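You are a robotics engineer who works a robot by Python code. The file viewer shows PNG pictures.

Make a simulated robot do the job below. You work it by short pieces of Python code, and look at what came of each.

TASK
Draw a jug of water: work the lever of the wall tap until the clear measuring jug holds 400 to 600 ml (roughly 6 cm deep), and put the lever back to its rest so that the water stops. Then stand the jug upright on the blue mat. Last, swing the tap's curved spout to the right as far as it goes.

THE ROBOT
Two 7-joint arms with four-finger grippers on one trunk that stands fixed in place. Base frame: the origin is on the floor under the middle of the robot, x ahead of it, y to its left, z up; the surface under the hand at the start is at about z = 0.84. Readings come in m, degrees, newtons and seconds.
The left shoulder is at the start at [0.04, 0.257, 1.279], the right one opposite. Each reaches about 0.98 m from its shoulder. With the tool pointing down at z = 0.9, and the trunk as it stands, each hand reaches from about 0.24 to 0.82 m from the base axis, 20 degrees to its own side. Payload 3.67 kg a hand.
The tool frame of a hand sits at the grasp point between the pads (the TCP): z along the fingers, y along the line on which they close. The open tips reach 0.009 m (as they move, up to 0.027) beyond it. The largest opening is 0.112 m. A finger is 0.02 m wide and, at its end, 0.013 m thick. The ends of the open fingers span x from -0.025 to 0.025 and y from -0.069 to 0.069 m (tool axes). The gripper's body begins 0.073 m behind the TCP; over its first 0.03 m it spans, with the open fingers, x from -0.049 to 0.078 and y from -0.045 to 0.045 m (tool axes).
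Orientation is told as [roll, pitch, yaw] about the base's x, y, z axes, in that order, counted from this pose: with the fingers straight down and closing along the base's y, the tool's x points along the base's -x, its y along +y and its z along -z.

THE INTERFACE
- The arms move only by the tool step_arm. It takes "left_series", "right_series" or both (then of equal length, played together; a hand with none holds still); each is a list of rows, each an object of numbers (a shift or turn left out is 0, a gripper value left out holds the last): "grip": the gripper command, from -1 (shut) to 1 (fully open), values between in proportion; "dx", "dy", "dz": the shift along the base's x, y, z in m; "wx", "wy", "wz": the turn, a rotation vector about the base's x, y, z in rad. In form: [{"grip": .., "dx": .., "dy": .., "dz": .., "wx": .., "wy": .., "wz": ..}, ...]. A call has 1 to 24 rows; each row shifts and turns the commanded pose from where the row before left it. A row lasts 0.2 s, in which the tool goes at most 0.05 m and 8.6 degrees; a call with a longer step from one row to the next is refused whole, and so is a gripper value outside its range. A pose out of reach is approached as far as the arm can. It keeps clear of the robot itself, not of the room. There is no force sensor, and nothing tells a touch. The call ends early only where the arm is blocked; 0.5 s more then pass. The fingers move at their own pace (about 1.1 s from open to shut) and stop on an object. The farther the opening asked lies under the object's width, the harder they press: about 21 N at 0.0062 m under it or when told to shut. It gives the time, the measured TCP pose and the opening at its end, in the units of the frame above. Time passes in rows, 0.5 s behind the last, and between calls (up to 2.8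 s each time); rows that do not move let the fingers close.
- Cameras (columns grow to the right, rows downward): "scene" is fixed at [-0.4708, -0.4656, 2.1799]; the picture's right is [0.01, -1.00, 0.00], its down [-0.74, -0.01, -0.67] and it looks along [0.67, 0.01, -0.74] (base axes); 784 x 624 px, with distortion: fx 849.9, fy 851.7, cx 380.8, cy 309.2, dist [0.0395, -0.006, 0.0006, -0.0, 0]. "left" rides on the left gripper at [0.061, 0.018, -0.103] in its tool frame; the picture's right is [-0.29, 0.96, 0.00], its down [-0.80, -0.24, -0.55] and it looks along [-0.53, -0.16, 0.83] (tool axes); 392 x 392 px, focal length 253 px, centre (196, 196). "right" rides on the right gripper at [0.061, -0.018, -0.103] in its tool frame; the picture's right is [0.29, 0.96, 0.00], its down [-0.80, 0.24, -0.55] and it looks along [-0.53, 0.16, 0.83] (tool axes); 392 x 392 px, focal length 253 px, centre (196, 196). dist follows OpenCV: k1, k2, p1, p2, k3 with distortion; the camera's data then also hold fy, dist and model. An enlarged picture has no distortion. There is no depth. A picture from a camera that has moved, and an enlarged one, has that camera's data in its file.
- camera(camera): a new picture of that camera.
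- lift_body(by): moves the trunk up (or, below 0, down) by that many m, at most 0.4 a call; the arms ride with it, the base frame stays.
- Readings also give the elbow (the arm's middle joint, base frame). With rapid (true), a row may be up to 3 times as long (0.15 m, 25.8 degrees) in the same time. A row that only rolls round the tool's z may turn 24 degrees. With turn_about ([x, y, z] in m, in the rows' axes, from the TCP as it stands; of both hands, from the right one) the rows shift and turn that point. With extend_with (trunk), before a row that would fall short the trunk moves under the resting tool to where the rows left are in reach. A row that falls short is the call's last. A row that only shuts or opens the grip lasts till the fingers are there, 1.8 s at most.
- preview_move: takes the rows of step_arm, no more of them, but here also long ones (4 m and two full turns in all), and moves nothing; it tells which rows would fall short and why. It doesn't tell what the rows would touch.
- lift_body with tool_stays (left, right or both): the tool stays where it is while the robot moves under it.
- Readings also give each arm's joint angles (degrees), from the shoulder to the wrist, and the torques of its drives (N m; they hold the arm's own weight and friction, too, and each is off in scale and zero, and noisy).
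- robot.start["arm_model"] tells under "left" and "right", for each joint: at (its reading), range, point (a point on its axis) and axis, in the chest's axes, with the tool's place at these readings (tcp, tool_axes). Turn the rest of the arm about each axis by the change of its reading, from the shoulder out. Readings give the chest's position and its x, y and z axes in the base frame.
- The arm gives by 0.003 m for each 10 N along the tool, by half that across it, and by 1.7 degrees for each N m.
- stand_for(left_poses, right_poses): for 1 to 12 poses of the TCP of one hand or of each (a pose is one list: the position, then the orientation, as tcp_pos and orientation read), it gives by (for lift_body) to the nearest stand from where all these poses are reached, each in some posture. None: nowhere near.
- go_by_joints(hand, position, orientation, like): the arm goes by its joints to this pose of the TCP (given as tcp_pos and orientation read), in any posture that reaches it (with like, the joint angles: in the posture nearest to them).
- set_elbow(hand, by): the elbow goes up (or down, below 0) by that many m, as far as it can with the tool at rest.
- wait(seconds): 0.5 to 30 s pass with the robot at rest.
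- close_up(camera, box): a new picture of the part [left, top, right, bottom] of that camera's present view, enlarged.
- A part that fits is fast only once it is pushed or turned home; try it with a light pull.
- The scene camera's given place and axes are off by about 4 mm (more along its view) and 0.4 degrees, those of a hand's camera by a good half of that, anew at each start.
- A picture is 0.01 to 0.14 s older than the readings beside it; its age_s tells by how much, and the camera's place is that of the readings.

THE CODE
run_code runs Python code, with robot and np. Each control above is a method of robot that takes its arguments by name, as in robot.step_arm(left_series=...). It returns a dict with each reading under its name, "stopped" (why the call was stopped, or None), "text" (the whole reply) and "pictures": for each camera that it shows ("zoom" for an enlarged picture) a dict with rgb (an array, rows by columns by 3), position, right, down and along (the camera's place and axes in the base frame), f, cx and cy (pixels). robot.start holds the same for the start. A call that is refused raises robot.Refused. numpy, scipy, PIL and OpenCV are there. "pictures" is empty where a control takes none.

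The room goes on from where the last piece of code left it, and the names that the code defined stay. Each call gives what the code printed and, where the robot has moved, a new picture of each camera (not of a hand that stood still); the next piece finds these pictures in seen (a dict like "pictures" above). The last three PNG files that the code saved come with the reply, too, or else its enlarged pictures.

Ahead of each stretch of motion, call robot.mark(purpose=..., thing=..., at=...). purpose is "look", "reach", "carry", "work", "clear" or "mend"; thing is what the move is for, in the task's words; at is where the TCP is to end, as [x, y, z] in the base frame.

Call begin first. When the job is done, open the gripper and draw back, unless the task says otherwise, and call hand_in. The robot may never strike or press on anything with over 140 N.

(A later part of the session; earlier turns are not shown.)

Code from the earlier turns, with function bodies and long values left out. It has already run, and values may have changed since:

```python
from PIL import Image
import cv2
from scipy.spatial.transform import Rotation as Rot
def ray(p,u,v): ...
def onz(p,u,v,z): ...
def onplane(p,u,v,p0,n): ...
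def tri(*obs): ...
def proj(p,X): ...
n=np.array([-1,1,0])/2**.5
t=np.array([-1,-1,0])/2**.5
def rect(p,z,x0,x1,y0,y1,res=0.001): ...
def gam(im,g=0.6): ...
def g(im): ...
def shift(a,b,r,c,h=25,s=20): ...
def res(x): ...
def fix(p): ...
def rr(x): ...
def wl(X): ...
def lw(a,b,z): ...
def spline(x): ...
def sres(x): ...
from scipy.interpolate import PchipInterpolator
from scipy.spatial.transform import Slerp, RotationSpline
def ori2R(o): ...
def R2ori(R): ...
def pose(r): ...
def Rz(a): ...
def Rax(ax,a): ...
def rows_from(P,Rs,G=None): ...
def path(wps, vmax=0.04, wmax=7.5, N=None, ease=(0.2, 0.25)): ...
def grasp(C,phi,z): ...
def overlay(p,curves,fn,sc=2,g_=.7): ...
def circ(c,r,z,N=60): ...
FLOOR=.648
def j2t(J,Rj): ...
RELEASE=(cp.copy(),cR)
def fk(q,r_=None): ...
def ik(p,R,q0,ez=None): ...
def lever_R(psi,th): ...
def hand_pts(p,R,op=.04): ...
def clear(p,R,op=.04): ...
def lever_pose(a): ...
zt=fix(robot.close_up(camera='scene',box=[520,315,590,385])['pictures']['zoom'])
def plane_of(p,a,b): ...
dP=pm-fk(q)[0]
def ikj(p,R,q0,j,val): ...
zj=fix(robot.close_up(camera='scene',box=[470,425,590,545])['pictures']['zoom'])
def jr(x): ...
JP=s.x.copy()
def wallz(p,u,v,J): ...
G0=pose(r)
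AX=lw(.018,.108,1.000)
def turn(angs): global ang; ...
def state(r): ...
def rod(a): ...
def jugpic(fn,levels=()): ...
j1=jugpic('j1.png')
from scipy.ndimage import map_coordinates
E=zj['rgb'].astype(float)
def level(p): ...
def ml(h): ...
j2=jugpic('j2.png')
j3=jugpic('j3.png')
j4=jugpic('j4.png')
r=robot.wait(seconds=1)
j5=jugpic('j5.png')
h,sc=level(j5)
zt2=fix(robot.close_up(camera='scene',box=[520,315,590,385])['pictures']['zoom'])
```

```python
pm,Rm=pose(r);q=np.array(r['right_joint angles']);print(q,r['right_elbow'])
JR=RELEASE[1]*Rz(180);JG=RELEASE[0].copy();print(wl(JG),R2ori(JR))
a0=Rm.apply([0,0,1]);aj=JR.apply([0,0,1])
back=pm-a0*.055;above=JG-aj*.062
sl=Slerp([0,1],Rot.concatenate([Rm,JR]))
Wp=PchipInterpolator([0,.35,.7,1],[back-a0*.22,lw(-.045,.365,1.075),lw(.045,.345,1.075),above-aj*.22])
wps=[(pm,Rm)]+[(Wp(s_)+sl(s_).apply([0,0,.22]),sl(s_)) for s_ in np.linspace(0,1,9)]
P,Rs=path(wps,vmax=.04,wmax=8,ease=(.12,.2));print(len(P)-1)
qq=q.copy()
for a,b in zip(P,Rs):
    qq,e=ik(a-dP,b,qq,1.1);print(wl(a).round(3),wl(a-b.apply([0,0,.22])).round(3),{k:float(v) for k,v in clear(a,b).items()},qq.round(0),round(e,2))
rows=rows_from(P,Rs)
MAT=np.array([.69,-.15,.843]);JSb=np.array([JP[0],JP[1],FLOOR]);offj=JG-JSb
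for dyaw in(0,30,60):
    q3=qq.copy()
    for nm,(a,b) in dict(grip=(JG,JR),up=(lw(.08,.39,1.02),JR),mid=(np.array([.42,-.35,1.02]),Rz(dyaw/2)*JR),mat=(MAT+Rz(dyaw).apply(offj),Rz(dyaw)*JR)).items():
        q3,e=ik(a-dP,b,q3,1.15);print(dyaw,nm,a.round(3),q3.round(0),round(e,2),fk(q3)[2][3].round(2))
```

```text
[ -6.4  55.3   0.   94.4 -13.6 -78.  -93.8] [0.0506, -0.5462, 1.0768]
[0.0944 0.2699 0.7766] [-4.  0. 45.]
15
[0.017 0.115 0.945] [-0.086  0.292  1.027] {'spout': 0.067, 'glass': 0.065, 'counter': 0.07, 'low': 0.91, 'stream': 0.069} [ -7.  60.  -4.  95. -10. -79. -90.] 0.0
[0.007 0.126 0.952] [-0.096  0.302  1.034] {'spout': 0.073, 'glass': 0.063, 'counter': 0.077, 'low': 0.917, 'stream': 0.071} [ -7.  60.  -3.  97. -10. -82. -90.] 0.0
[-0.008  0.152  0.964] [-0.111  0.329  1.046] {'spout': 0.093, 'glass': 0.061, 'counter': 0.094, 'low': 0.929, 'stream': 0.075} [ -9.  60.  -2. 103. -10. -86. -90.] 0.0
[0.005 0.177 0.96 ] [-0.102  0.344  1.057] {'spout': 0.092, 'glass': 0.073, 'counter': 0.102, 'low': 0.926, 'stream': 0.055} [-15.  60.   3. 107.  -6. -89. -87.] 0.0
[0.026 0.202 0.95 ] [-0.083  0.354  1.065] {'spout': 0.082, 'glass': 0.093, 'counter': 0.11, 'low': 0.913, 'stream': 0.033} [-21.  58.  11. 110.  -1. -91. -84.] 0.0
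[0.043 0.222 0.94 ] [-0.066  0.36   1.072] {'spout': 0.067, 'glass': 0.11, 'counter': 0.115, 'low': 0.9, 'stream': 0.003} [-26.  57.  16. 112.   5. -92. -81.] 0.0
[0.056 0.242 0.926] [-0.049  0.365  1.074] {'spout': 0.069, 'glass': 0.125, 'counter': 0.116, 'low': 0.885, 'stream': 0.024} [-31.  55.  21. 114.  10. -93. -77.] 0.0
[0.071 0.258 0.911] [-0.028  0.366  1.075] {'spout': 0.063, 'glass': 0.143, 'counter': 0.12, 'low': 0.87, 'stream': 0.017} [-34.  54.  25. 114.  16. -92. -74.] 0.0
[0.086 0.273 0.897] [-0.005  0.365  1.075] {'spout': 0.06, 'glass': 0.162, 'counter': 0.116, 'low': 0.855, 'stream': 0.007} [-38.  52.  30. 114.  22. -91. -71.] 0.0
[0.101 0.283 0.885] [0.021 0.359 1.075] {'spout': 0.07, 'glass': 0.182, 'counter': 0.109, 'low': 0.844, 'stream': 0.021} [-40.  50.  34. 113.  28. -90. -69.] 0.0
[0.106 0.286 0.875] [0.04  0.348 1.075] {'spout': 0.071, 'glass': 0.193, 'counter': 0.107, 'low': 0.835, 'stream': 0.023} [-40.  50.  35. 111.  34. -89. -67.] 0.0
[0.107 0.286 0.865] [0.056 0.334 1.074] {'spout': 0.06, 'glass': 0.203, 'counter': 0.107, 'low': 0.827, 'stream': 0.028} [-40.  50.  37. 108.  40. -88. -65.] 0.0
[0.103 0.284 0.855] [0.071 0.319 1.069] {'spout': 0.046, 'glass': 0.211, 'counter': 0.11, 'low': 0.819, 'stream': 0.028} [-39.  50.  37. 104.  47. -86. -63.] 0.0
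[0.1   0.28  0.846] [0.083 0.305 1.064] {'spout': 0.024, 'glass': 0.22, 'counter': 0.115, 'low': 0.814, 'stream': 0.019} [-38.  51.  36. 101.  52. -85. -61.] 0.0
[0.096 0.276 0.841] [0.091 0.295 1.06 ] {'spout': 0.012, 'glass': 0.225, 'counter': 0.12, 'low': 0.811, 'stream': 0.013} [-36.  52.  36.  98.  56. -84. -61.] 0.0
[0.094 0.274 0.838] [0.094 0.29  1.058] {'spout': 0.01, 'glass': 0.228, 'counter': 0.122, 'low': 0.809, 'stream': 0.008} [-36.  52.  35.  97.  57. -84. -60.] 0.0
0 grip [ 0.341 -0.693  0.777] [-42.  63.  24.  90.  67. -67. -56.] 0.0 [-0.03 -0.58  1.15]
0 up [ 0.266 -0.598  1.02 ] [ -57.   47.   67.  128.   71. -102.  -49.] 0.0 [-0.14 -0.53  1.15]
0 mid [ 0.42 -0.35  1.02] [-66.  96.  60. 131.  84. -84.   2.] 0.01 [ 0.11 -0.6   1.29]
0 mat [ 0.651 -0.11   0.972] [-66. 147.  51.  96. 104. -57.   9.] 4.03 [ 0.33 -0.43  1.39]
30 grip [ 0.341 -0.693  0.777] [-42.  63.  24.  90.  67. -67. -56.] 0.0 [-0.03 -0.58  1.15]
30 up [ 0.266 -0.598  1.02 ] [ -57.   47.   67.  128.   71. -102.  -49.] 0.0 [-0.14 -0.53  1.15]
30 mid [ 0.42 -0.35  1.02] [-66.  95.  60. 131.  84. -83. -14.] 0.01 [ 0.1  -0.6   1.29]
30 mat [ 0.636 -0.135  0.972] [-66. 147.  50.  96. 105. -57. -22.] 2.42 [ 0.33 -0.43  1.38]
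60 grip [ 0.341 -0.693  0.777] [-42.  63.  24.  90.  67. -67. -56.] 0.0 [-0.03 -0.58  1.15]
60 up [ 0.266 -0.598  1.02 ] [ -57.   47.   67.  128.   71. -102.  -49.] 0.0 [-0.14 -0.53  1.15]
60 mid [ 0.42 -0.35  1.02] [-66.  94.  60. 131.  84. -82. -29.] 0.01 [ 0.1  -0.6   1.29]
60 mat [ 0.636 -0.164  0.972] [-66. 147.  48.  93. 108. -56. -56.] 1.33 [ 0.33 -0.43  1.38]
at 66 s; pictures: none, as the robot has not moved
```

```python
above=JG-aj*.058+n*.007
Wp=PchipInterpolator([0,.35,.7,1],[back-a0*.22,lw(-.045,.36,1.07),lw(.045,.345,1.068),above-aj*.22])
wps=[(pm,Rm)]+[(Wp(s_)+sl(s_).apply([0,0,.22]),sl(s_)) for s_ in np.linspace(0,1,9)]
P,Rs=path(wps,vmax=.04,wmax=8,ease=(.12,.2));print(len(P)-1)
cl=[clear(a,b) for a,b in zip(P,Rs)];print([(float(c['spout']),float(c['low'])) for c in cl[-6:]])
rows=rows_from(P,Rs)
for dyaw in(0,30,60):
    ex=[(P[-1],JR),(JG,JR),(lw(.09,.33,.84),JR),(lw(.08,.39,1.01),JR),(np.array([.33,-.45,1.02]),Rz(dyaw/3)*JR),(np.array([.46,-.28,1.02]),Rz(dyaw*2/3)*JR),(MAT+Rz(dyaw).apply(offj)+[0,0,.04],Rz(dyaw)*JR),(MAT+Rz(dyaw).apply(offj),Rz(dyaw)*JR)]
    print(dyaw,robot.preview_move(right_series=rows+rows_from([e[0] for e in ex],[e[1] for e in ex]))['text'])
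```

```text
15
[(0.073, 0.828), (0.063, 0.82), (0.048, 0.813), (0.029, 0.808), (0.02, 0.806), (0.017, 0.805)]
0 every row is in reach
30 every row is in reach
60 every row is in reach
at 66 s; pictures: scene
```

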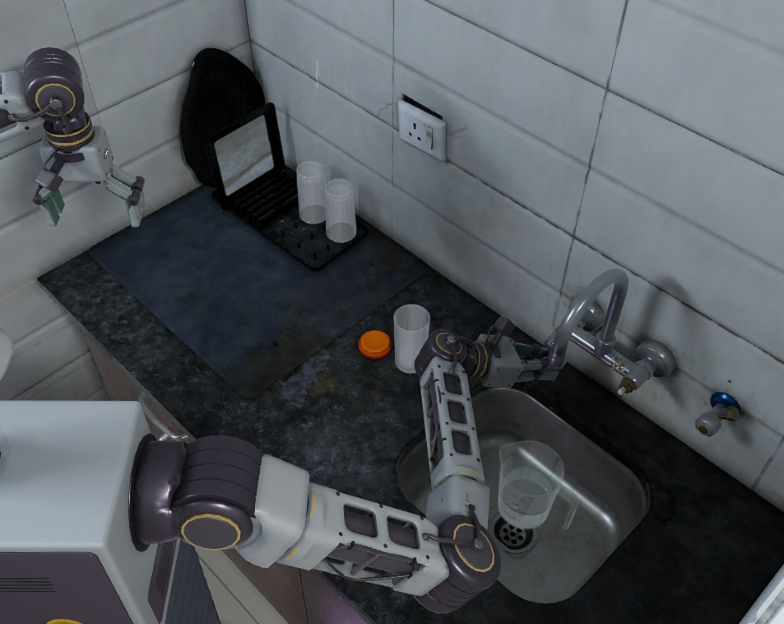

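```python
robot.mark(purpose='clear',thing='lever of the wall tap',at=back.tolist())
r=robot.step_arm(right_series=[dict(grip=-.2)])
pm,Rm=pose(r);a0=Rm.apply([0,0,1]);back=pm-a0*.055
sl=Slerp([0,1],Rot.concatenate([Rm,JR]))
Wp=PchipInterpolator([0,.35,.7,1],[back-a0*.22,lw(-.045,.36,1.07),lw(.045,.345,1.068),above-aj*.22])
wps=[(pm,Rm)]+[(Wp(s_)+sl(s_).apply([0,0,.22]),sl(s_)) for s_ in np.linspace(0,1,9)]
P,Rs=path(wps,vmax=.04,wmax=8,ease=(.12,.2))
robot.mark(purpose='reach',thing='clear measuring jug',at=JG.tolist())
r=robot.step_arm(right_series=rows_from(P,Rs));print(r['text']);print(wl(pose(r)[0]),wl(above))
zt2=fix(robot.close_up(camera='scene',box=[520,315,590,385])['pictures']['zoom'])
Image.fromarray(np.hstack([gam(zt['rgb'],.55)[:,200:600],gam(zt2['rgb'],.55)[:,200:600]])).save('o2.png')
Rh=robot.camera(camera='right')['pictures']['right']
overlay(Rh,[(circ(JP,.06,JP[2]+.1456),(255,0,0)),(circ(JP,.05,JP[2]),(0,255,0)),(np.array([JG-aj*.018]),(255,255,0))],'o.png')
```

```text
time: 71.0
left_tcp_pos: [0.507, -0.0121, 1.3105]
left_orientation: [0.0, 0.0, 0.1]
left_opening: 0.1121
left_joint angles: [112.3, 19.2, -81.9, 86.5, -69.2, 106.0, -108.2]
left_joint torques: [21.37, 2.48, 10.34, -5.04, -0.04, 0.18, 0.0]
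left_elbow: [0.3528, 0.3384, 1.4129]
right_tcp_pos: [0.3335, -0.6835, 0.834]
right_orientation: [-4.2, 0.2, 45.1]
right_opening: 0.0442
right_joint angles: [-10.6, 26.5, 43.4, 97.3, 26.8, -101.8, -80.4]
right_joint torques: [6.75, 17.45, 6.55, 11.13, -0.05, 0.05, 0.05]
right_elbow: [0.0066, -0.4333, 0.9741]
right joints allow a turn about the tool's z of: [320.0, -110.0]
trunk travel left (down, up): [-0.399, 0.115]
chest position: [0.004, -0.0026, 1.2785]
chest axes: [[1.0, 0.0, -0.0035], [0.0, 1.0, 0.002], [0.0035, -0.002, 1.0]]
[0.093  0.2816 0.834 ] [0.0944 0.281  0.8345]
at 71 s; pictures: scene, right, o2.png, o.png
```

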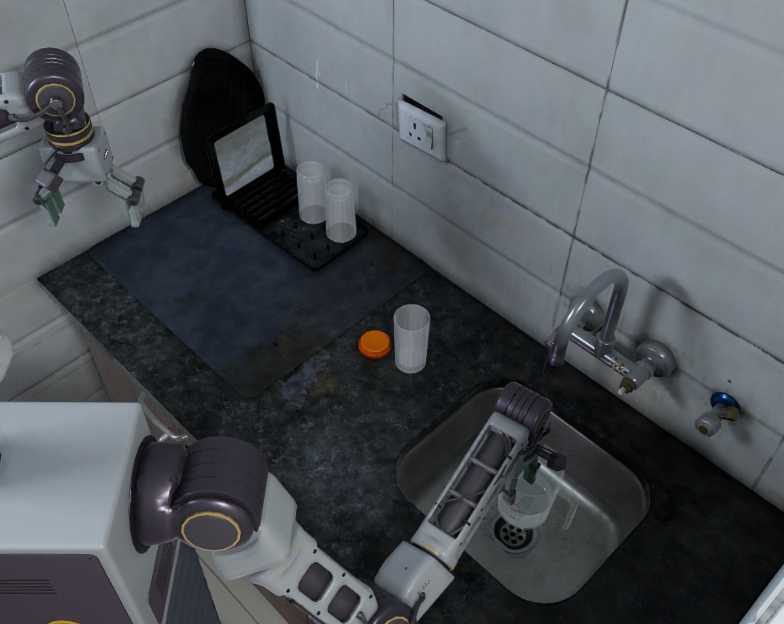

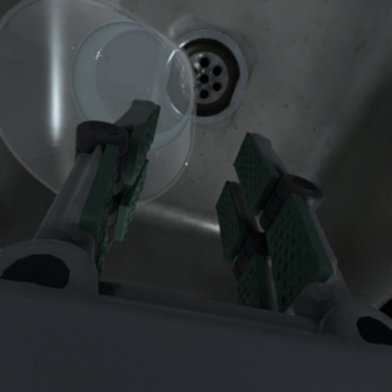

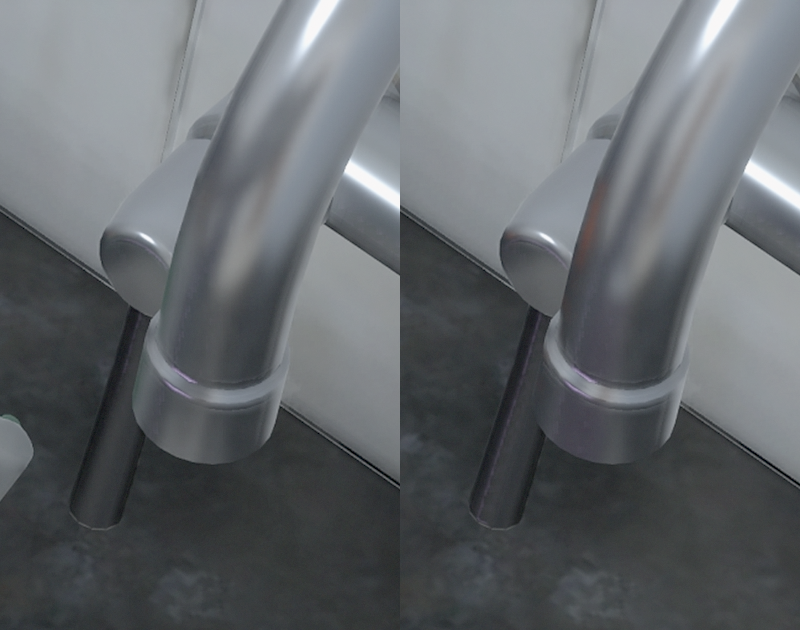

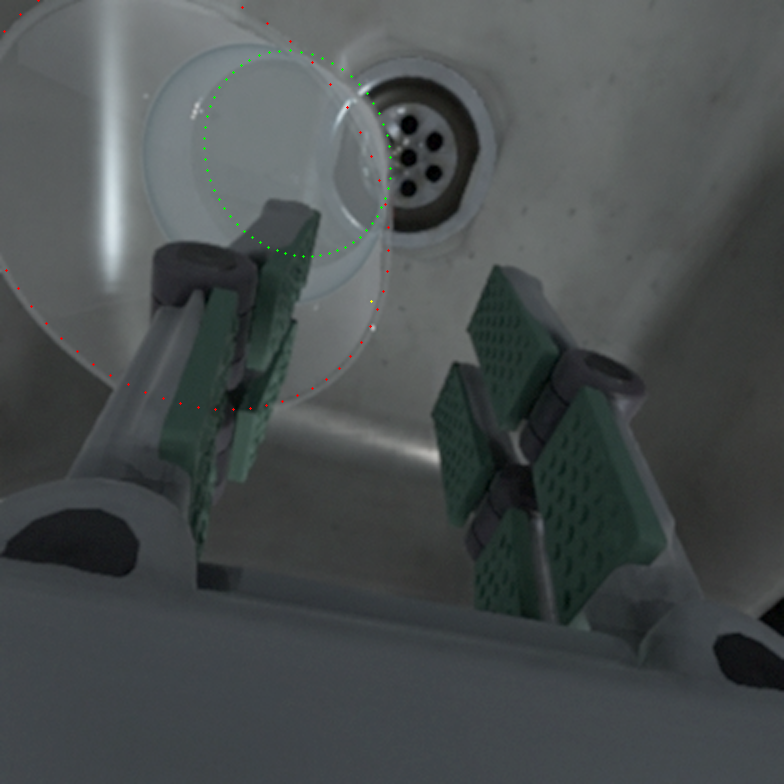

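```python
pm,Rm=pose(r);tg=JG+n*.0005
P,Rs=path([(pm,Rm),(pm+(tg-pm)*.45-n*.002,JR),(tg,JR)],vmax=.028)
r=robot.step_arm(right_series=rows_from(P,Rs)+[dict(grip=-1)]);print(r['right_opening'],wl(pose(r)[0]),r['right_elbow'],r['stopped'])
GJ=pose(r);Hg=robot.camera(camera='right')['pictures']['right']
if .004<r['right_opening']<.014:
    robot.mark(purpose='carry',thing='clear measuring jug',at=(MAT+Rz(30).apply(offj)).tolist())
    P,Rs=path([(tg,JR),(tg+[0,0,.015]+n*.002,JR),(tg+[0,0,.04]+n*.025,JR)],vmax=.018)
    r=robot.step_arm(right_series=rows_from(P,Rs));print(r['text']);cp,cR=P[-1],JR
    Image.fromarray(np.hstack([gam(Hg['rgb']),gam(robot.camera(camera='right')['pictures']['right']['rgb'])])).save('o.png')
    zq=fix(robot.close_up(camera='scene',box=[455,420,585,545])['pictures']['zoom'])
    Jn=JP+cp-tg
    overlay(zq,[(circ(Jn,.06,Jn[2]+.1456),(255,0,0)),(circ(Jn,.05,Jn[2]),(0,255,0))],'o2.png',1)
```

```text
0.0093 [0.0953 0.2704 0.7758] [0.0182, -0.428, 0.9685] None
time: 74.0
left_tcp_pos: [0.5074, -0.0125, 1.3103]
left_orientation: [0.0, 0.0, 0.1]
left_opening: 0.1121
left_joint angles: [112.3, 19.3, -81.9, 86.6, -69.2, 106.0, -108.2]
left_joint torques: [20.75, 1.56, 11.24, -3.86, -0.07, 0.19, -0.04]
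left_elbow: [0.3528, 0.3384, 1.4129]
right_tcp_pos: [0.3227, -0.6755, 0.8161]
right_orientation: [-3.1, 0.0, 45.0]
right_opening: 0.0093
right_joint angles: [-11.9, 24.7, 43.4, 97.6, 26.5, -101.1, -80.7]
right_joint torques: [8.57, 20.37, 7.52, 14.29, -0.13, 0.42, -0.03]
right_elbow: [0.001, -0.4217, 0.9694]
right joints allow a turn about the tool's z of: [320.0, -120.0]
trunk travel left (down, up): [-0.399, 0.115]
chest position: [0.0043, -0.0026, 1.2773]
chest axes: [[1.0, 0.0001, -0.0039], [0.0, 1.0, 0.0026], [0.0039, -0.0026, 1.0]]
at 74 s; pictures: scene, right, o.png, o2.png
```

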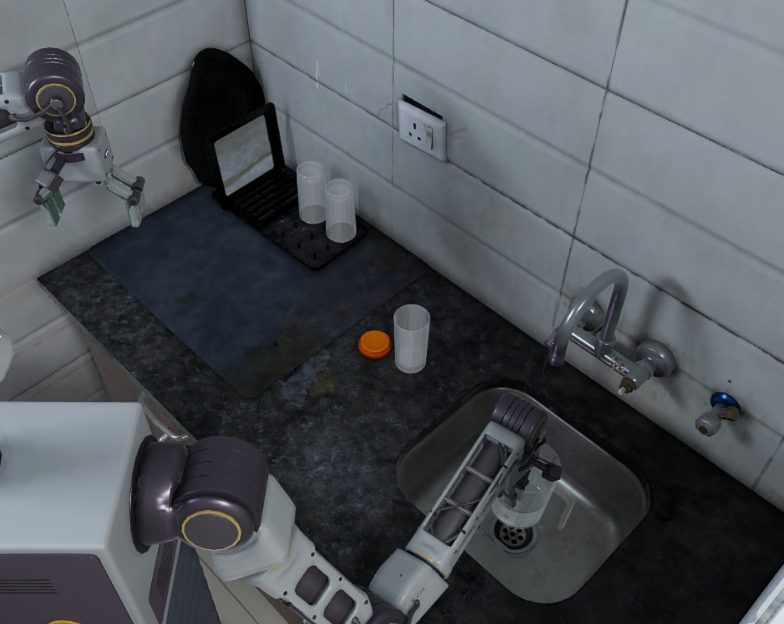

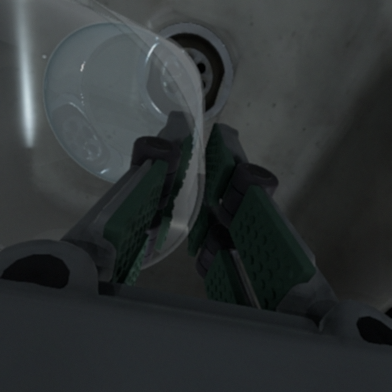

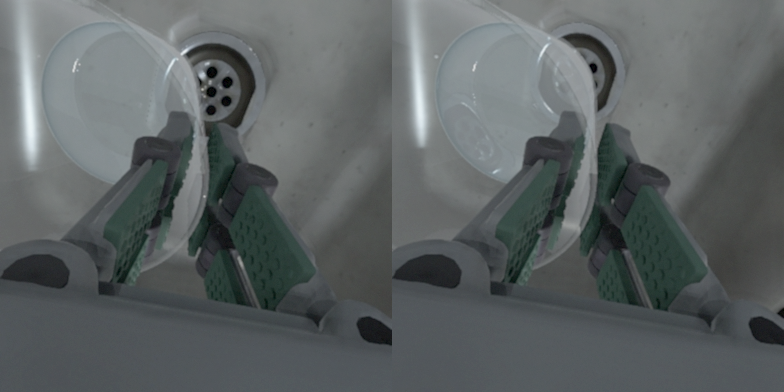

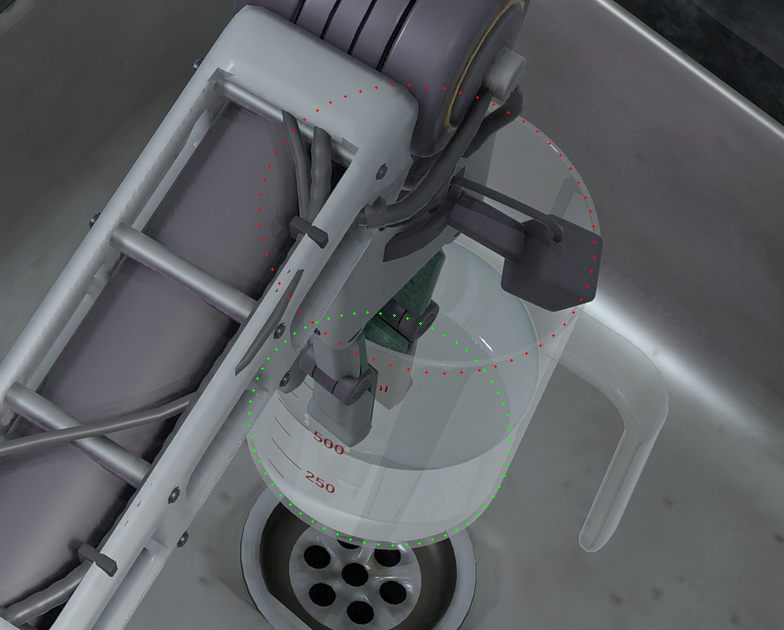

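```python
JS2=np.array([JP[0],JP[1],JP[2]]);offj=tg-JS2
MAT=lw(-.51,.375,.843);print(MAT)
def j2t(J,Rj): return J+Rj.apply(offj),Rj*JR
Jn=JS2+cp-tg
jw=[(Jn,Rz(0)),(lw(.094,.295,.755),Rz(0)),(lw(.08,.325,.868),Rz(0)),(lw(-.02,.375,.897),Rz(3)),(lw(-.22,.415,.90),Rz(11)),(lw(-.44,.39,.892),Rz(19)),(MAT+[0,0,.016],Rz(20))]
PJ,RJ=path(jw,vmax=.04,wmax=8,N=24,ease=(.15,.2))
TP=[j2t(a,b) for a,b in zip(PJ,RJ)];P=np.array([a for a,b in TP]);Rs=[b for a,b in TP]
rows=rows_from(P,Rs)
for a,b,c,row in zip(PJ[1:],P[1:],Rs[1:],rows): print(wl(a).round(3),b.round(3),{k:float(v) for k,v in clear(b,c,.01).items() if k in('spout','glass','counter')},round(np.linalg.norm([row['dx'],row['dy'],row['dz']]),3))
print(robot.preview_move(right_series=rows)['text'])
```

```text
[ 0.6939 -0.1911  0.843 ]
[0.096 0.248 0.696] [ 0.316 -0.669  0.824] {'spout': 0.042, 'glass': 0.229, 'counter': 0.102} 0.011
[0.096 0.263 0.711] [ 0.305 -0.658  0.838] {'spout': 0.049, 'glass': 0.232, 'counter': 0.093} 0.021
[0.096 0.283 0.733] [ 0.291 -0.644  0.861] {'spout': 0.066, 'glass': 0.235, 'counter': 0.085} 0.03
[0.092 0.3   0.768] [ 0.282 -0.63   0.896] {'spout': 0.08, 'glass': 0.236, 'counter': 0.079} 0.039
[0.09  0.309 0.808] [ 0.277 -0.621  0.935] {'spout': 0.089, 'glass': 0.238, 'counter': 0.093} 0.041
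[0.086 0.317 0.847] [ 0.274 -0.613  0.975] {'spout': 0.098, 'glass': 0.246, 'counter': 0.121} 0.041
[0.068 0.334 0.877] [ 0.275 -0.589  1.005] {'spout': 0.118, 'glass': 0.247, 'counter': 0.142} 0.038
[0.034 0.352 0.889] [ 0.285 -0.553  1.017] {'spout': 0.132, 'glass': 0.233, 'counter': 0.15} 0.04
[-0.003  0.368  0.896] [ 0.299 -0.516  1.023] {'spout': 0.154, 'glass': 0.221, 'counter': 0.155} 0.04
[-0.041  0.383  0.898] [ 0.315 -0.48   1.025] {'spout': 0.175, 'glass': 0.206, 'counter': 0.157} 0.039
[-0.08   0.394  0.899] [ 0.333 -0.445  1.026] {'spout': 0.197, 'glass': 0.194, 'counter': 0.158} 0.039
[-0.119  0.403  0.899] [ 0.354 -0.412  1.027] {'spout': 0.222, 'glass': 0.186, 'counter': 0.159} 0.039
[-0.159  0.409  0.9  ] [ 0.377 -0.38   1.028] {'spout': 0.249, 'glass': 0.182, 'counter': 0.159} 0.039
[-0.2    0.414  0.9  ] [ 0.401 -0.35   1.028] {'spout': 0.278, 'glass': 0.18, 'counter': 0.16} 0.039
[-0.241  0.415  0.9  ] [ 0.428 -0.321  1.028] {'spout': 0.308, 'glass': 0.176, 'counter': 0.16} 0.039
[-0.281  0.414  0.899] [ 0.457 -0.295  1.027] {'spout': 0.338, 'glass': 0.175, 'counter': 0.159} 0.039
[-0.322  0.41   0.898] [ 0.488 -0.27   1.026] {'spout': 0.369, 'glass': 0.179, 'counter': 0.158} 0.039
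[-0.362  0.404  0.897] [ 0.52  -0.247  1.025] {'spout': 0.4, 'glass': 0.189, 'counter': 0.156} 0.039
[-0.402  0.397  0.895] [ 0.552 -0.225  1.023] {'spout': 0.433, 'glass': 0.2, 'counter': 0.154} 0.039
[-0.439  0.39   0.892] [ 0.583 -0.205  1.02 ] {'spout': 0.465, 'glass': 0.21, 'counter': 0.152} 0.037
[-0.469  0.384  0.883] [ 0.607 -0.188  1.011] {'spout': 0.49, 'glass': 0.218, 'counter': 0.143} 0.031
[-0.489  0.38   0.872] [ 0.625 -0.177  1.   ] {'spout': 0.508, 'glass': 0.222, 'counter': 0.132} 0.023
[-0.503  0.377  0.864] [ 0.636 -0.17   0.991] {'spout': 0.519, 'glass': 0.226, 'counter': 0.123} 0.016
[-0.51   0.375  0.859] [ 0.643 -0.166  0.987] {'spout': 0.525, 'glass': 0.229, 'counter': 0.119} 0.009
every row is in reach
at 74 s; pictures: scene
```

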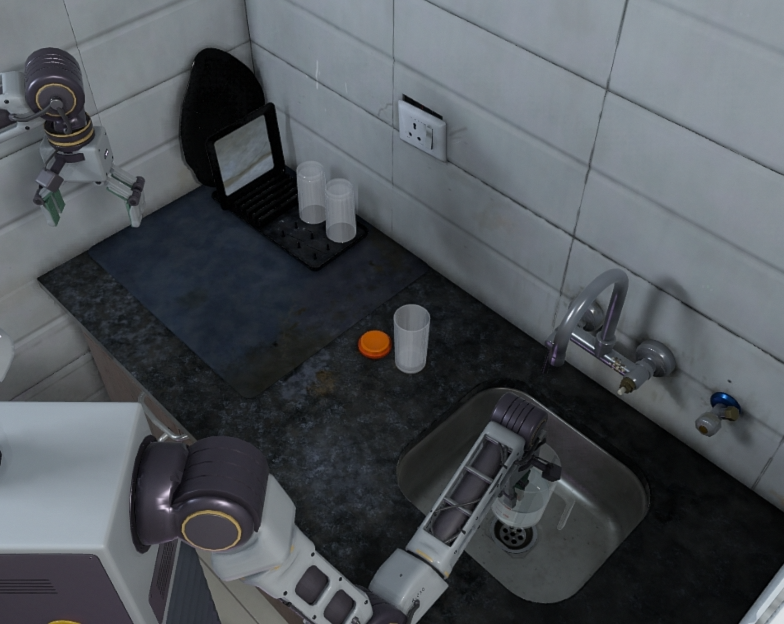

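```python
robot.mark(purpose='carry',thing='clear measuring jug',at=j2t(MAT,Rz(20))[0].tolist())
r=robot.step_arm(right_series=rows);print(r['text']);cp,cR=P[-1],Rs[-1]
```

```text
time: 80.0
left_tcp_pos: [0.5072, -0.0119, 1.3104]
left_orientation: [0.0, 0.0, 0.1]
left_opening: 0.1121
left_joint angles: [112.5, 19.2, -81.8, 86.9, -69.1, 106.0, -107.8]
left_joint torques: [20.97, 2.87, 10.61, -4.78, 0.0, 0.16, -0.08]
left_elbow: [0.3534, 0.3444, 1.4127]
right_tcp_pos: [0.6435, -0.1673, 0.9873]
right_orientation: [-3.6, 0.2, 65.1]
right_opening: 0.0093
right_joint angles: [54.9, 27.3, -48.9, 85.7, 52.1, -105.9, -24.6]
right_joint torques: [30.02, 1.29, 12.92, 9.37, -0.55, 0.29, 0.01]
right_elbow: [0.3167, -0.3981, 1.1088]
right joints allow a turn about the tool's z of: [210.0, -150.0]
trunk travel left (down, up): [-0.399, 0.115]
chest position: [0.0074, -0.0016, 1.2777]
chest axes: [[1.0, 0.0, -0.0058], [0.0, 1.0, 0.0008], [0.0058, -0.0008, 1.0]]
at 80 s; pictures: scene, right
```

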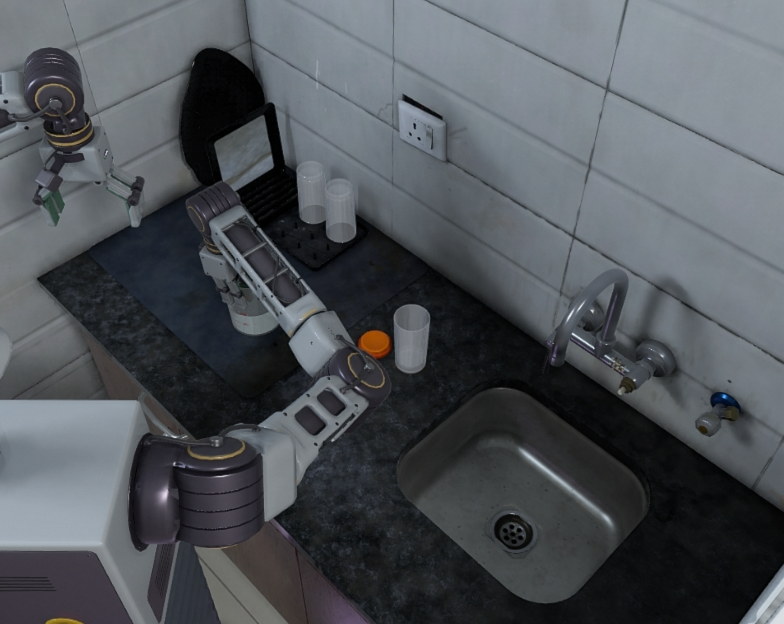

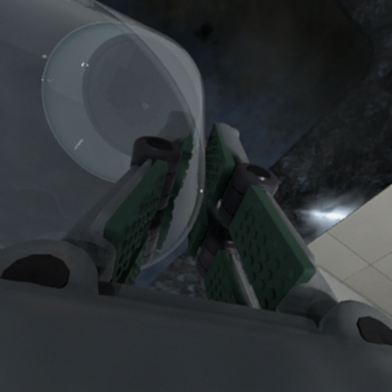

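```python
r=robot.step_arm(right_series=[dict(dz=-.007),dict(dz=-.007),dict(dz=-.004),dict(dz=-.002)]);print(r['right_tcp_pos'],r['right_orientation'],r['right_joint torques'])
if r['right_joint torques'][0]<28.5:
    robot.mark(purpose='clear',thing='clear measuring jug',at=(pose(r)[0]+[0,0,.07]).tolist())
    r=robot.step_arm(right_series=[dict(grip=-.25)]);print(r['text'])
Lz=robot.close_up(camera='left',box=[20,40,260,280])['pictures']['zoom']
overlay(Lz,[(circ(MAT,.06,.842+.1456),(255,0,0)),(circ(MAT,.05,.842),(0,255,0))],'o.png')
```

```text
[0.6413, -0.1662, 0.9705] [-4.4, 0.3, 65.0] [25.48, 2.14, 10.82, 6.45, -0.87, 0.85, -0.13]
time: 82.1
left_tcp_pos: [0.5073, -0.0127, 1.3099]
left_orientation: [0.0, 0.0, 0.1]
left_opening: 0.1121
left_joint angles: [112.4, 19.1, -81.8, 86.8, -69.1, 105.9, -107.9]
left_joint torques: [21.41, 1.06, 11.01, -5.52, -0.17, 0.1, 0.04]
left_elbow: [0.3552, 0.3394, 1.4154]
right_tcp_pos: [0.6431, -0.1664, 0.966]
right_orientation: [-3.6, -0.1, 65.0]
right_opening: 0.0419
right_joint angles: [53.5, 27.3, -49.4, 84.9, 51.3, -103.8, -25.0]
right_joint torques: [26.38, 0.87, 10.6, 8.0, -0.19, 0.2, -0.03]
right_elbow: [0.3119, -0.3926, 1.1055]
right joints allow a turn about the tool's z of: [210.0, -150.0]
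trunk travel left (down, up): [-0.399, 0.115]
chest position: [0.006, -0.0003, 1.2765]
chest axes: [[1.0, 0.0, -0.0051], [0.0, 1.0, 0.0006], [0.0051, -0.0006, 1.0]]
at 82 s; pictures: scene, right, o.png
```

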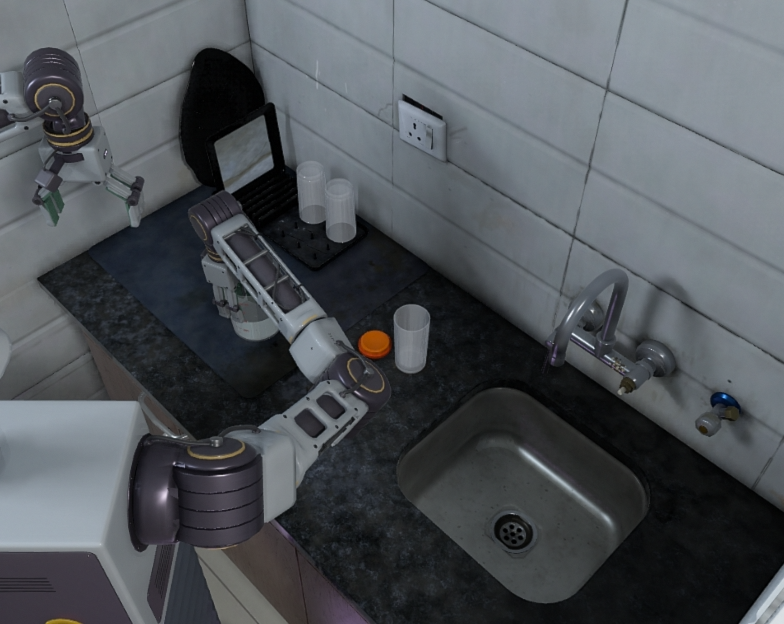

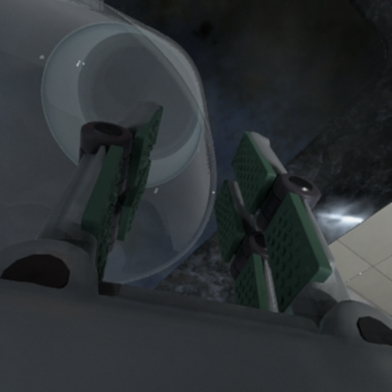

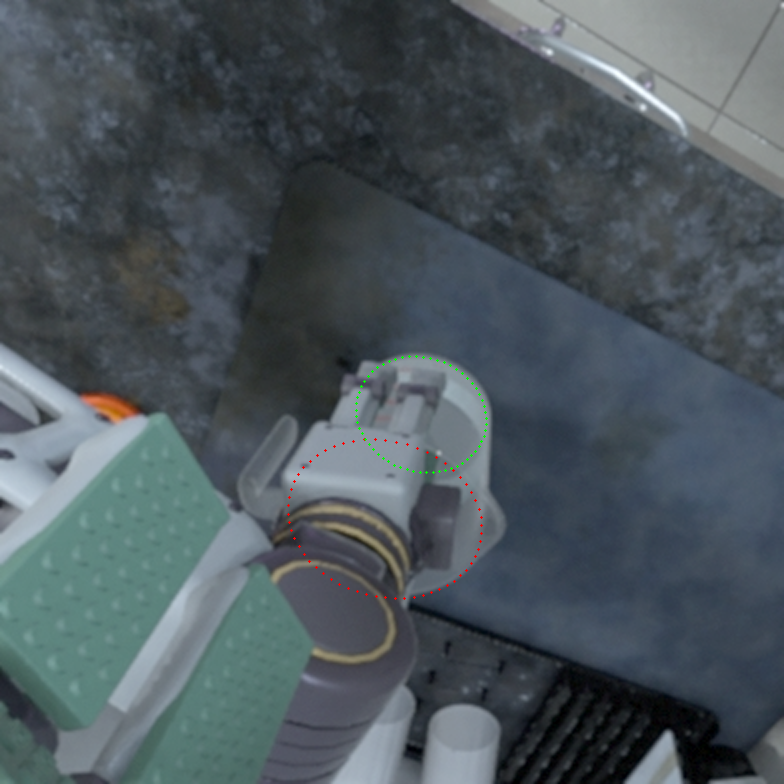

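```python
pm,Rm=pose(r);a0=Rm.apply([0,0,1])
HUB=lw(.094,.060,1.14);RS=.158
def pipe(a): return HUB+RS*(n*np.cos(np.radians(a))+t*np.sin(np.radians(a)))
SR=lever_R(68,0);SA=SR.apply([0,0,1]);SPRE=pipe(0)-SA*.075
up=pm-a0*.078
sl=Slerp([0,1],Rot.concatenate([Rm,SR]))
w0=up-a0*.22;w1=SPRE-SA*.22
Wp=PchipInterpolator([0,.25,.6,1],[w0,w0+(w1-w0)*.22+[0,0,.022],w0+(w1-w0)*.58+[0,0,.028],w1])
wps=[(pm,Rm)]+[(Wp(s_)+sl(s_).apply([0,0,.22]),sl(s_)) for s_ in np.linspace(0,1,9)]
P,Rs=path(wps,vmax=.043,wmax=8,ease=(.12,.2));print(len(P)-1)
for a,b in zip(P,Rs):print(a.round(3),(a-b.apply([0,0,.22])).round(3),{k:float(v) for k,v in clear(a,b,.06).items() if k in('spout','glass','low')})
rows=rows_from(P,Rs,[None]*5+[.05]*(len(P)-5))
def sp_pose(a):
    R_=lever_R(min(68,90-a),0);return pipe(a)-R_.apply([0,0,.012]),R_
ex=[(SPRE,SR)]+[sp_pose(a) for a in(0,22,55,90)]
print(robot.preview_move(right_series=rows+rows_from([e[0] for e in ex],[e[1] for e in ex]))['text'])
```

```text
18
[ 0.643 -0.166  0.966] [ 0.63  -0.161  1.186] {'spout': 0.525, 'glass': 0.22, 'low': 0.936}
[ 0.643 -0.166  0.982] [ 0.63  -0.16   1.202] {'spout': 0.526, 'glass': 0.227, 'low': 0.953}
[ 0.642 -0.165  1.014] [ 0.629 -0.159  1.234] {'spout': 0.526, 'glass': 0.242, 'low': 0.984}
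[ 0.635 -0.169  1.045] [ 0.626 -0.156  1.264] {'spout': 0.523, 'glass': 0.26, 'low': 1.014}
[ 0.618 -0.207  1.046] [ 0.618 -0.176  1.263] {'spout': 0.49, 'glass': 0.218, 'low': 1.013}
[ 0.601 -0.246  1.047] [ 0.61  -0.196  1.261] {'spout': 0.458, 'glass': 0.177, 'low': 1.013}
[ 0.583 -0.284  1.052] [ 0.602 -0.214  1.26 ] {'spout': 0.427, 'glass': 0.14, 'low': 1.016}
[ 0.565 -0.321  1.058] [ 0.593 -0.232  1.257] {'spout': 0.398, 'glass': 0.11, 'low': 1.02}
[ 0.548 -0.359  1.064] [ 0.585 -0.252  1.252] {'spout': 0.366, 'glass': 0.091, 'low': 1.026}
[ 0.53  -0.397  1.07 ] [ 0.575 -0.272  1.245] {'spout': 0.323, 'glass': 0.073, 'low': 1.031}
[ 0.512 -0.435  1.076] [ 0.566 -0.294  1.237] {'spout': 0.28, 'glass': 0.064, 'low': 1.038}
[ 0.495 -0.472  1.084] [ 0.556 -0.316  1.227] {'spout': 0.238, 'glass': 0.071, 'low': 1.046}
[ 0.477 -0.509  1.094] [ 0.546 -0.34   1.216] {'spout': 0.197, 'glass': 0.091, 'low': 1.057}
[ 0.46  -0.546  1.105] [ 0.535 -0.364  1.203] {'spout': 0.158, 'glass': 0.115, 'low': 1.069}
[ 0.443 -0.583  1.116] [ 0.523 -0.391  1.188] {'spout': 0.121, 'glass': 0.119, 'low': 1.083}
[ 0.428 -0.616  1.126] [ 0.511 -0.417  1.17 ] {'spout': 0.089, 'glass': 0.127, 'low': 1.092}
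[ 0.417 -0.639  1.133] [ 0.502 -0.437  1.156] {'spout': 0.069, 'glass': 0.125, 'low': 1.092}
[ 0.41  -0.653  1.138] [ 0.496 -0.451  1.145] {'spout': 0.057, 'glass': 0.123, 'low': 1.085}
[ 0.407 -0.66   1.14 ] [ 0.493 -0.458  1.14 ] {'spout': 0.052, 'glass': 0.12, 'low': 1.08}
right hand would fall short: row 13, 14, 15, 16, 17, 18, 19, 20, 21, 22 (row 13: joint 3, 6 at its end (1 is at the shoulder); short by 0.015 m and 3.0 degrees; another posture of the arm reaches the last pose; with extend_with the robot looks for a place from which the rows are in reach)
at 82 s; pictures: scene
```

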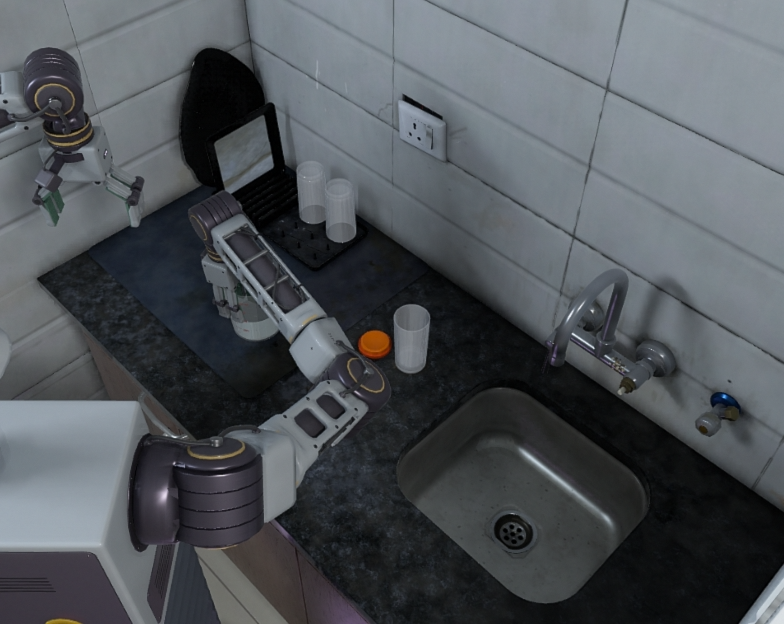

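```python
def plan_sp(psi,th=0,back=.07):
    SR=lever_R(psi,th);SA=SR.apply([0,0,1]);SPRE=pipe(0)-SA*back
    sl=Slerp([0,1],Rot.concatenate([Rm,SR]))
    w0=up-a0*.22;w1=SPRE-SA*.22
    Wp=PchipInterpolator([0,.25,.6,1],[w0,w0+(w1-w0)*.22+[0,0,.022],w0+(w1-w0)*.58+[0,0,.028],w1])
    wps=[(pm,Rm)]+[(Wp(s_)+sl(s_).apply([0,0,.22]),sl(s_)) for s_ in np.linspace(0,1,9)]
    P,Rs=path(wps,vmax=.043,wmax=8,ease=(.12,.2))
    return P,Rs
for psi in(55,45,35,25):
    P,Rs=plan_sp(psi);rows=rows_from(P,Rs)
    def sp_pose(a):
        R_=lever_R(min(psi,90-a),0);return pipe(a)-R_.apply([0,0,.012]),R_
    ex=[(P[-1],Rs[-1])]+[sp_pose(a) for a in(0,90-psi,90)]
    print(psi,len(rows),robot.preview_move(right_series=rows+rows_from([e[0] for e in ex],[e[1] for e in ex]))['text'])
```

```text
55 18 right hand would fall short: row 13, 14, 15, 16, 17, 18, 19, 20, 21 (row 13: joint 3, 6 at its end (1 is at the shoulder); short by 0.012 m and 2.0 degrees; another posture of the arm reaches the last pose; with extend_with the robot looks for a place from which the rows are in reach)
45 18 right hand would fall short: row 13, 14, 15, 16, 17, 18, 19, 20, 21 (row 13: joint 3, 6 at its end (1 is at the shoulder); short by 0.011 m and 2.0 degrees; another posture of the arm reaches the last pose; with extend_with the robot looks for a place from which the rows are in reach)
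35 19 right hand would fall short: row 14, 15, 16, 17, 18, 19, 20 (row 14: joint 3, 6 at its end (1 is at the shoulder); short by 0.018 m and 3.0 degrees; another posture of the arm reaches the last pose; with extend_with the robot looks for a place from which the rows are in reach)
25 19 every row is in reach
at 82 s; pictures: scene
```

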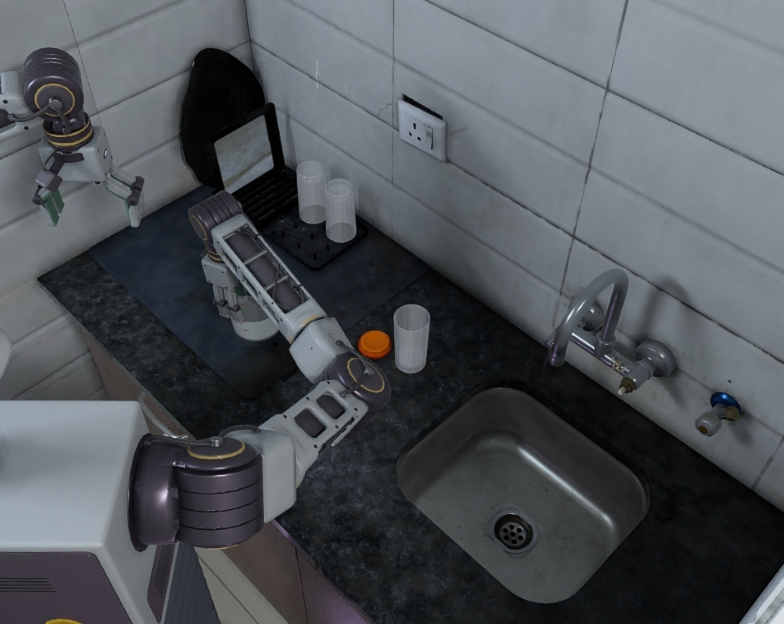

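```python
def plan_sp(psi,beta,wm,back=.07):
    SR=lever_R(psi,0);SA=SR.apply([0,0,1]);SPRE=pipe(0)-SA*back
    d=np.array([np.cos(np.radians(beta)),np.sin(np.radians(beta)),0])
    Rmid=Rax(np.cross([0,0,-1],d),52)*Rz(10)*Rm
    rs=RotationSpline([0,.5,1],Rot.concatenate([Rm,Rmid,SR]))
    w0=up-a0*.22;w1=SPRE-SA*.22
    Wp=PchipInterpolator([0,.5,1],[w0,wm,w1])
    wps=[(pm,Rm)]+[(Wp(s_)+rs(s_).apply([0,0,.22]),rs(s_)) for s_ in np.linspace(0,1,11)]
    return path(wps,vmax=.043,wmax=8,ease=(.12,.2))
for psi in(60,50):
  for beta in(-80,-60):
    P,Rs=plan_sp(psi,beta,np.array([.51,-.35,1.205]));rows=rows_from(P,Rs)
    def sp_pose(a):
        R_=lever_R(min(psi,90-a),0);return pipe(a)-R_.apply([0,0,.012]),R_
    ex=[(P[-1],Rs[-1])]+[sp_pose(a) for a in(0,90-psi,90)]
    cl=[clear(a,b,.06) for a,b in zip(P,Rs)]
    print(psi,beta,len(rows),{k:float(min(c[k] for c in cl)) for k in('spout','glass')},robot.preview_move(right_series=(rows+rows_from([e[0] for e in ex],[e[1] for e in ex]))[:24])['text'][:150])
```

```text
60 -80 20 {'spout': 0.045, 'glass': 0.037} right hand would fall short: row 16, 17, 18, 19, 20, 21, 22 (row 16: joint 3, 6 at its end (1 is at the shoulder); short by 0.017 m and 4.0 degrees; a
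60 -60 22 {'spout': 0.041, 'glass': 0.039} right hand would fall short: row 18, 19, 20, 21, 22, 23, 24 (row 18: joint 3, 6 at its end (1 is at the shoulder); short by 0.015 m and 4.0 degrees; a
50 -80 20 {'spout': 0.042, 'glass': 0.034} right hand would fall short: row 17, 18, 19, 20, 21 (row 17: joint 3, 6 at its end (1 is at the shoulder); short by 0.032 m and 7.0 degrees; another p
50 -60 21 {'spout': 0.038, 'glass': 0.038} right hand would fall short: row 18, 19, 20, 21, 22 (row 18: joint 6 at its end (1 is at the shoulder); short by 0.021 m and 6.0 degrees; another post
at 82 s; pictures: scene
```

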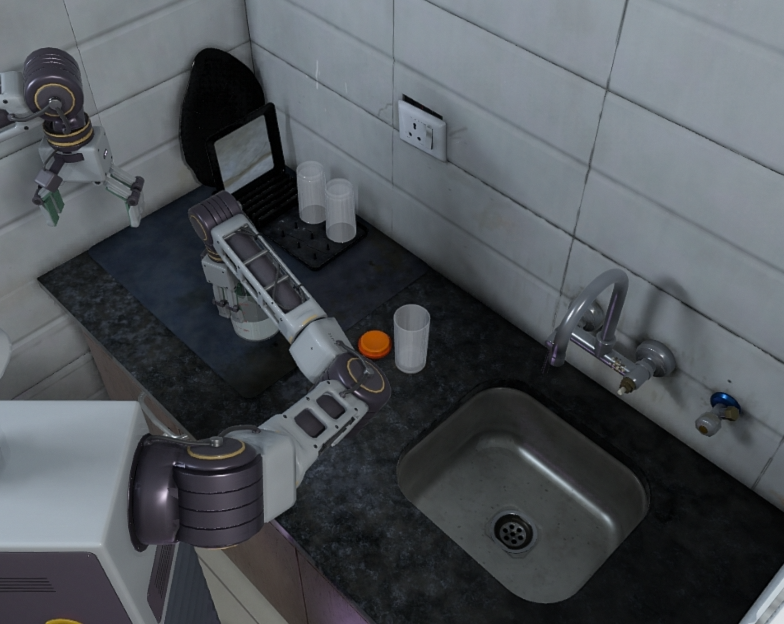

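```python
def chk(psi,beta,wm):
    P,Rs=plan_sp(psi,beta,np.array(wm));
    idx=list(range(0,len(P),1));rows=rows_from(P,Rs)
    def sp_pose(a):
        R_=lever_R(min(psi,90-a),0);return pipe(a)-R_.apply([0,0,.012]),R_
    ex=[(P[-1],Rs[-1])]+[sp_pose(a) for a in(0,45,90)]
    cl=[clear(a,b,.06) for a,b in zip(P,Rs)]
    print(psi,beta,wm,len(rows),{k:float(min(c[k] for c in cl)) for k in('spout','glass')},robot.preview_move(right_series=(rows+rows_from([e[0] for e in ex],[e[1] for e in ex]))[:24])['text'][:110])
for psi in(45,38,30):
  for beta,wm in((-75,[.47,-.33,1.22]),(-55,[.45,-.33,1.21]),(-90,[.45,-.33,1.21])):
    chk(psi,beta,wm)
```

```text
45 -75 [0.47, -0.33, 1.22] 19 {'spout': 0.047, 'glass': 0.06} right hand would fall short: row 16 (row 16: joint 6 at its end (1 is at the shoulder); short by 0.028 m and 7
45 -55 [0.45, -0.33, 1.21] 21 {'spout': 0.045, 'glass': 0.049} right hand would fall short: row 19 (row 19: joint 6 at its end (1 is at the shoulder); short by 0.013 m and 5
45 -90 [0.45, -0.33, 1.21] 19 {'spout': 0.048, 'glass': 0.061} right hand would fall short: row 14, 15, 16, 17, 18, 19, 20, 21 (row 14: joint 3, 6 at its end (1 is at the sh
38 -75 [0.47, -0.33, 1.22] 19 {'spout': 0.044, 'glass': 0.059} every row is in reach
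38 -55 [0.45, -0.33, 1.21] 21 {'spout': 0.043, 'glass': 0.048} every row is in reach
38 -90 [0.45, -0.33, 1.21] 19 {'spout': 0.048, 'glass': 0.06} right hand would fall short: row 14, 15, 16, 17, 18, 19, 20 (row 14: joint 3, 6 at its end (1 is at the should
30 -75 [0.47, -0.33, 1.22] 19 {'spout': 0.041, 'glass': 0.059} every row is in reach
30 -55 [0.45, -0.33, 1.21] 20 {'spout': 0.04, 'glass': 0.046} every row is in reach
30 -90 [0.45, -0.33, 1.21] 20 {'spout': 0.047, 'glass': 0.061} every row is in reach
at 82 s; pictures: scene
```

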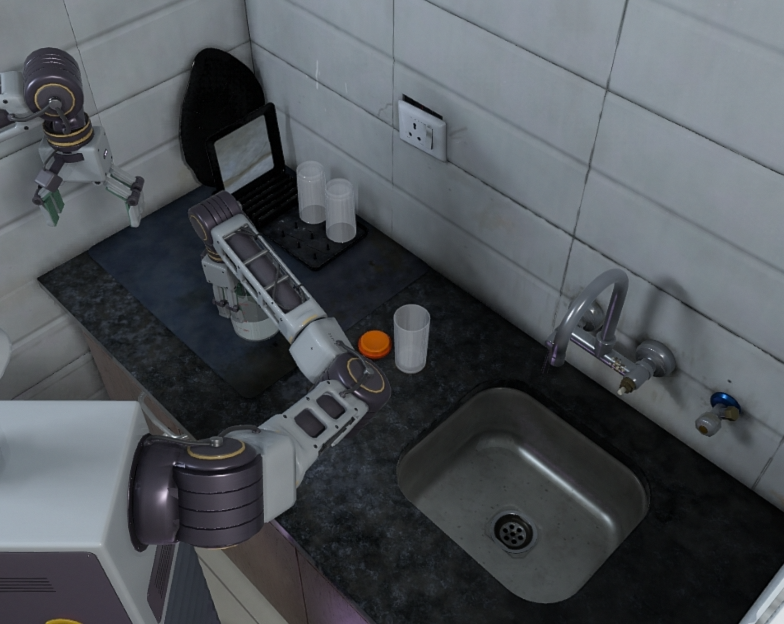

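```python
up=pm-a0*.082
P,Rs=plan_sp(37,-72,np.array([.47,-.33,1.225]));rows=rows_from(P,Rs,[None]*6+[.1]*(len(P)-6))
cl=[clear(a,b,.06) for a,b in zip(P,Rs)]
for a,c in list(zip(P,cl))[:9]:print(a.round(3),c['low'],c['glass'])
pv=robot.preview_move(right_series=rows)['text'];print(pv,{k:float(min(c[k] for c in cl)) for k in('spout','glass')})
if 'every row' in pv and min(c['low'] for c in cl[3:])>1.0:
    robot.mark(purpose='reach',thing="tap's curved spout",at=pipe(0).tolist())
    r=robot.step_arm(right_series=rows);print(r['text']);cp,cR=P[-1],Rs[-1]
```

```text
[ 0.643 -0.166  0.966] 0.936 0.22
[ 0.643 -0.166  0.981] 0.951 0.226
[ 0.642 -0.165  1.01 ] 0.98 0.24
[ 0.638 -0.164  1.048] 1.018 0.262
[ 0.628 -0.2    1.048] 1.014 0.23
[ 0.618 -0.24   1.048] 1.011 0.191
[ 0.608 -0.28   1.05 ] 1.009 0.154
[ 0.599 -0.32   1.055] 1.01 0.123
[ 0.59  -0.359  1.061] 1.013 0.097
every row is in reach {'spout': 0.044, 'glass': 0.062}
time: 86.6
left_tcp_pos: [0.5073, -0.0124, 1.3087]
left_orientation: [0.0, 0.0, 0.1]
left_opening: 0.1121
left_joint angles: [112.4, 19.2, -81.8, 86.4, -69.2, 106.1, -108.2]
left_joint torques: [22.36, 3.36, 10.39, -4.34, -0.09, 0.06, -0.04]
left_elbow: [0.3538, 0.3434, 1.4106]
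right_tcp_pos: [0.3679, -0.6614, 1.1423]
right_orientation: [-144.6, 89.8, -46.4]
right_opening: 0.0622
right_joint angles: [59.9, 102.5, -84.8, 131.5, -2.8, -111.7, -65.9]
right_joint torques: [7.49, 8.82, 10.85, 2.52, -1.74, -0.53, 0.05]
right_elbow: [0.002, -0.6082, 1.3035]
right joints allow a turn about the tool's z of: [240.0, -110.0]
trunk travel left (down, up): [-0.399, 0.115]
chest position: [0.0045, -0.0024, 1.2758]
chest axes: [[1.0, 0.0, -0.0036], [0.0, 1.0, 0.0021], [0.0036, -0.0021, 1.0]]
at 87 s; pictures: scene, right
```

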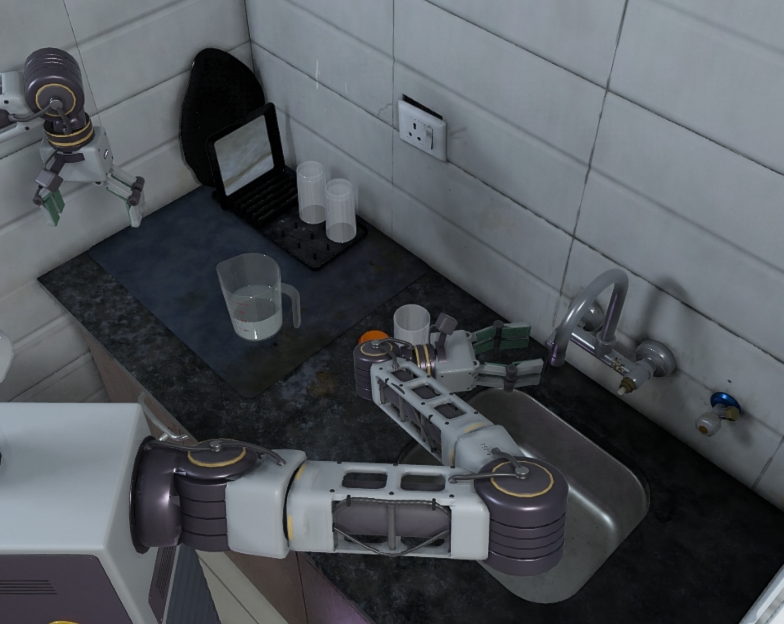

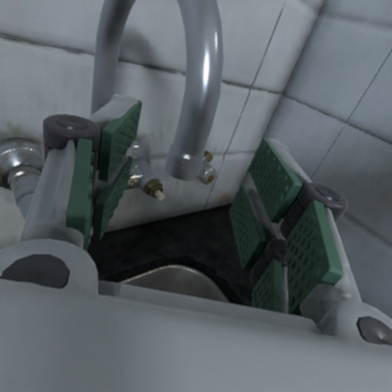

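```python
R5=seen['right'];zn=robot.close_up(camera='right',box=[70,0,270,200])['pictures']['zoom']
zt3=fix(robot.close_up(camera='scene',box=[520,315,590,385])['pictures']['zoom'])
Msp=spline([.094,.060,0,1.159,.079,.011])[::4]
cur=[(Msp,(255,0,0)),(circ(pipe(0),.0137,1.11,24),(0,255,0)),(circ(pipe(0),.0137,1.13,24),(0,255,255))]
overlay(zn,cur,'o.png',2);overlay(zt3,cur,'o2.png',1)
```

```text
at 87 s; pictures: o.png, o2.png
```

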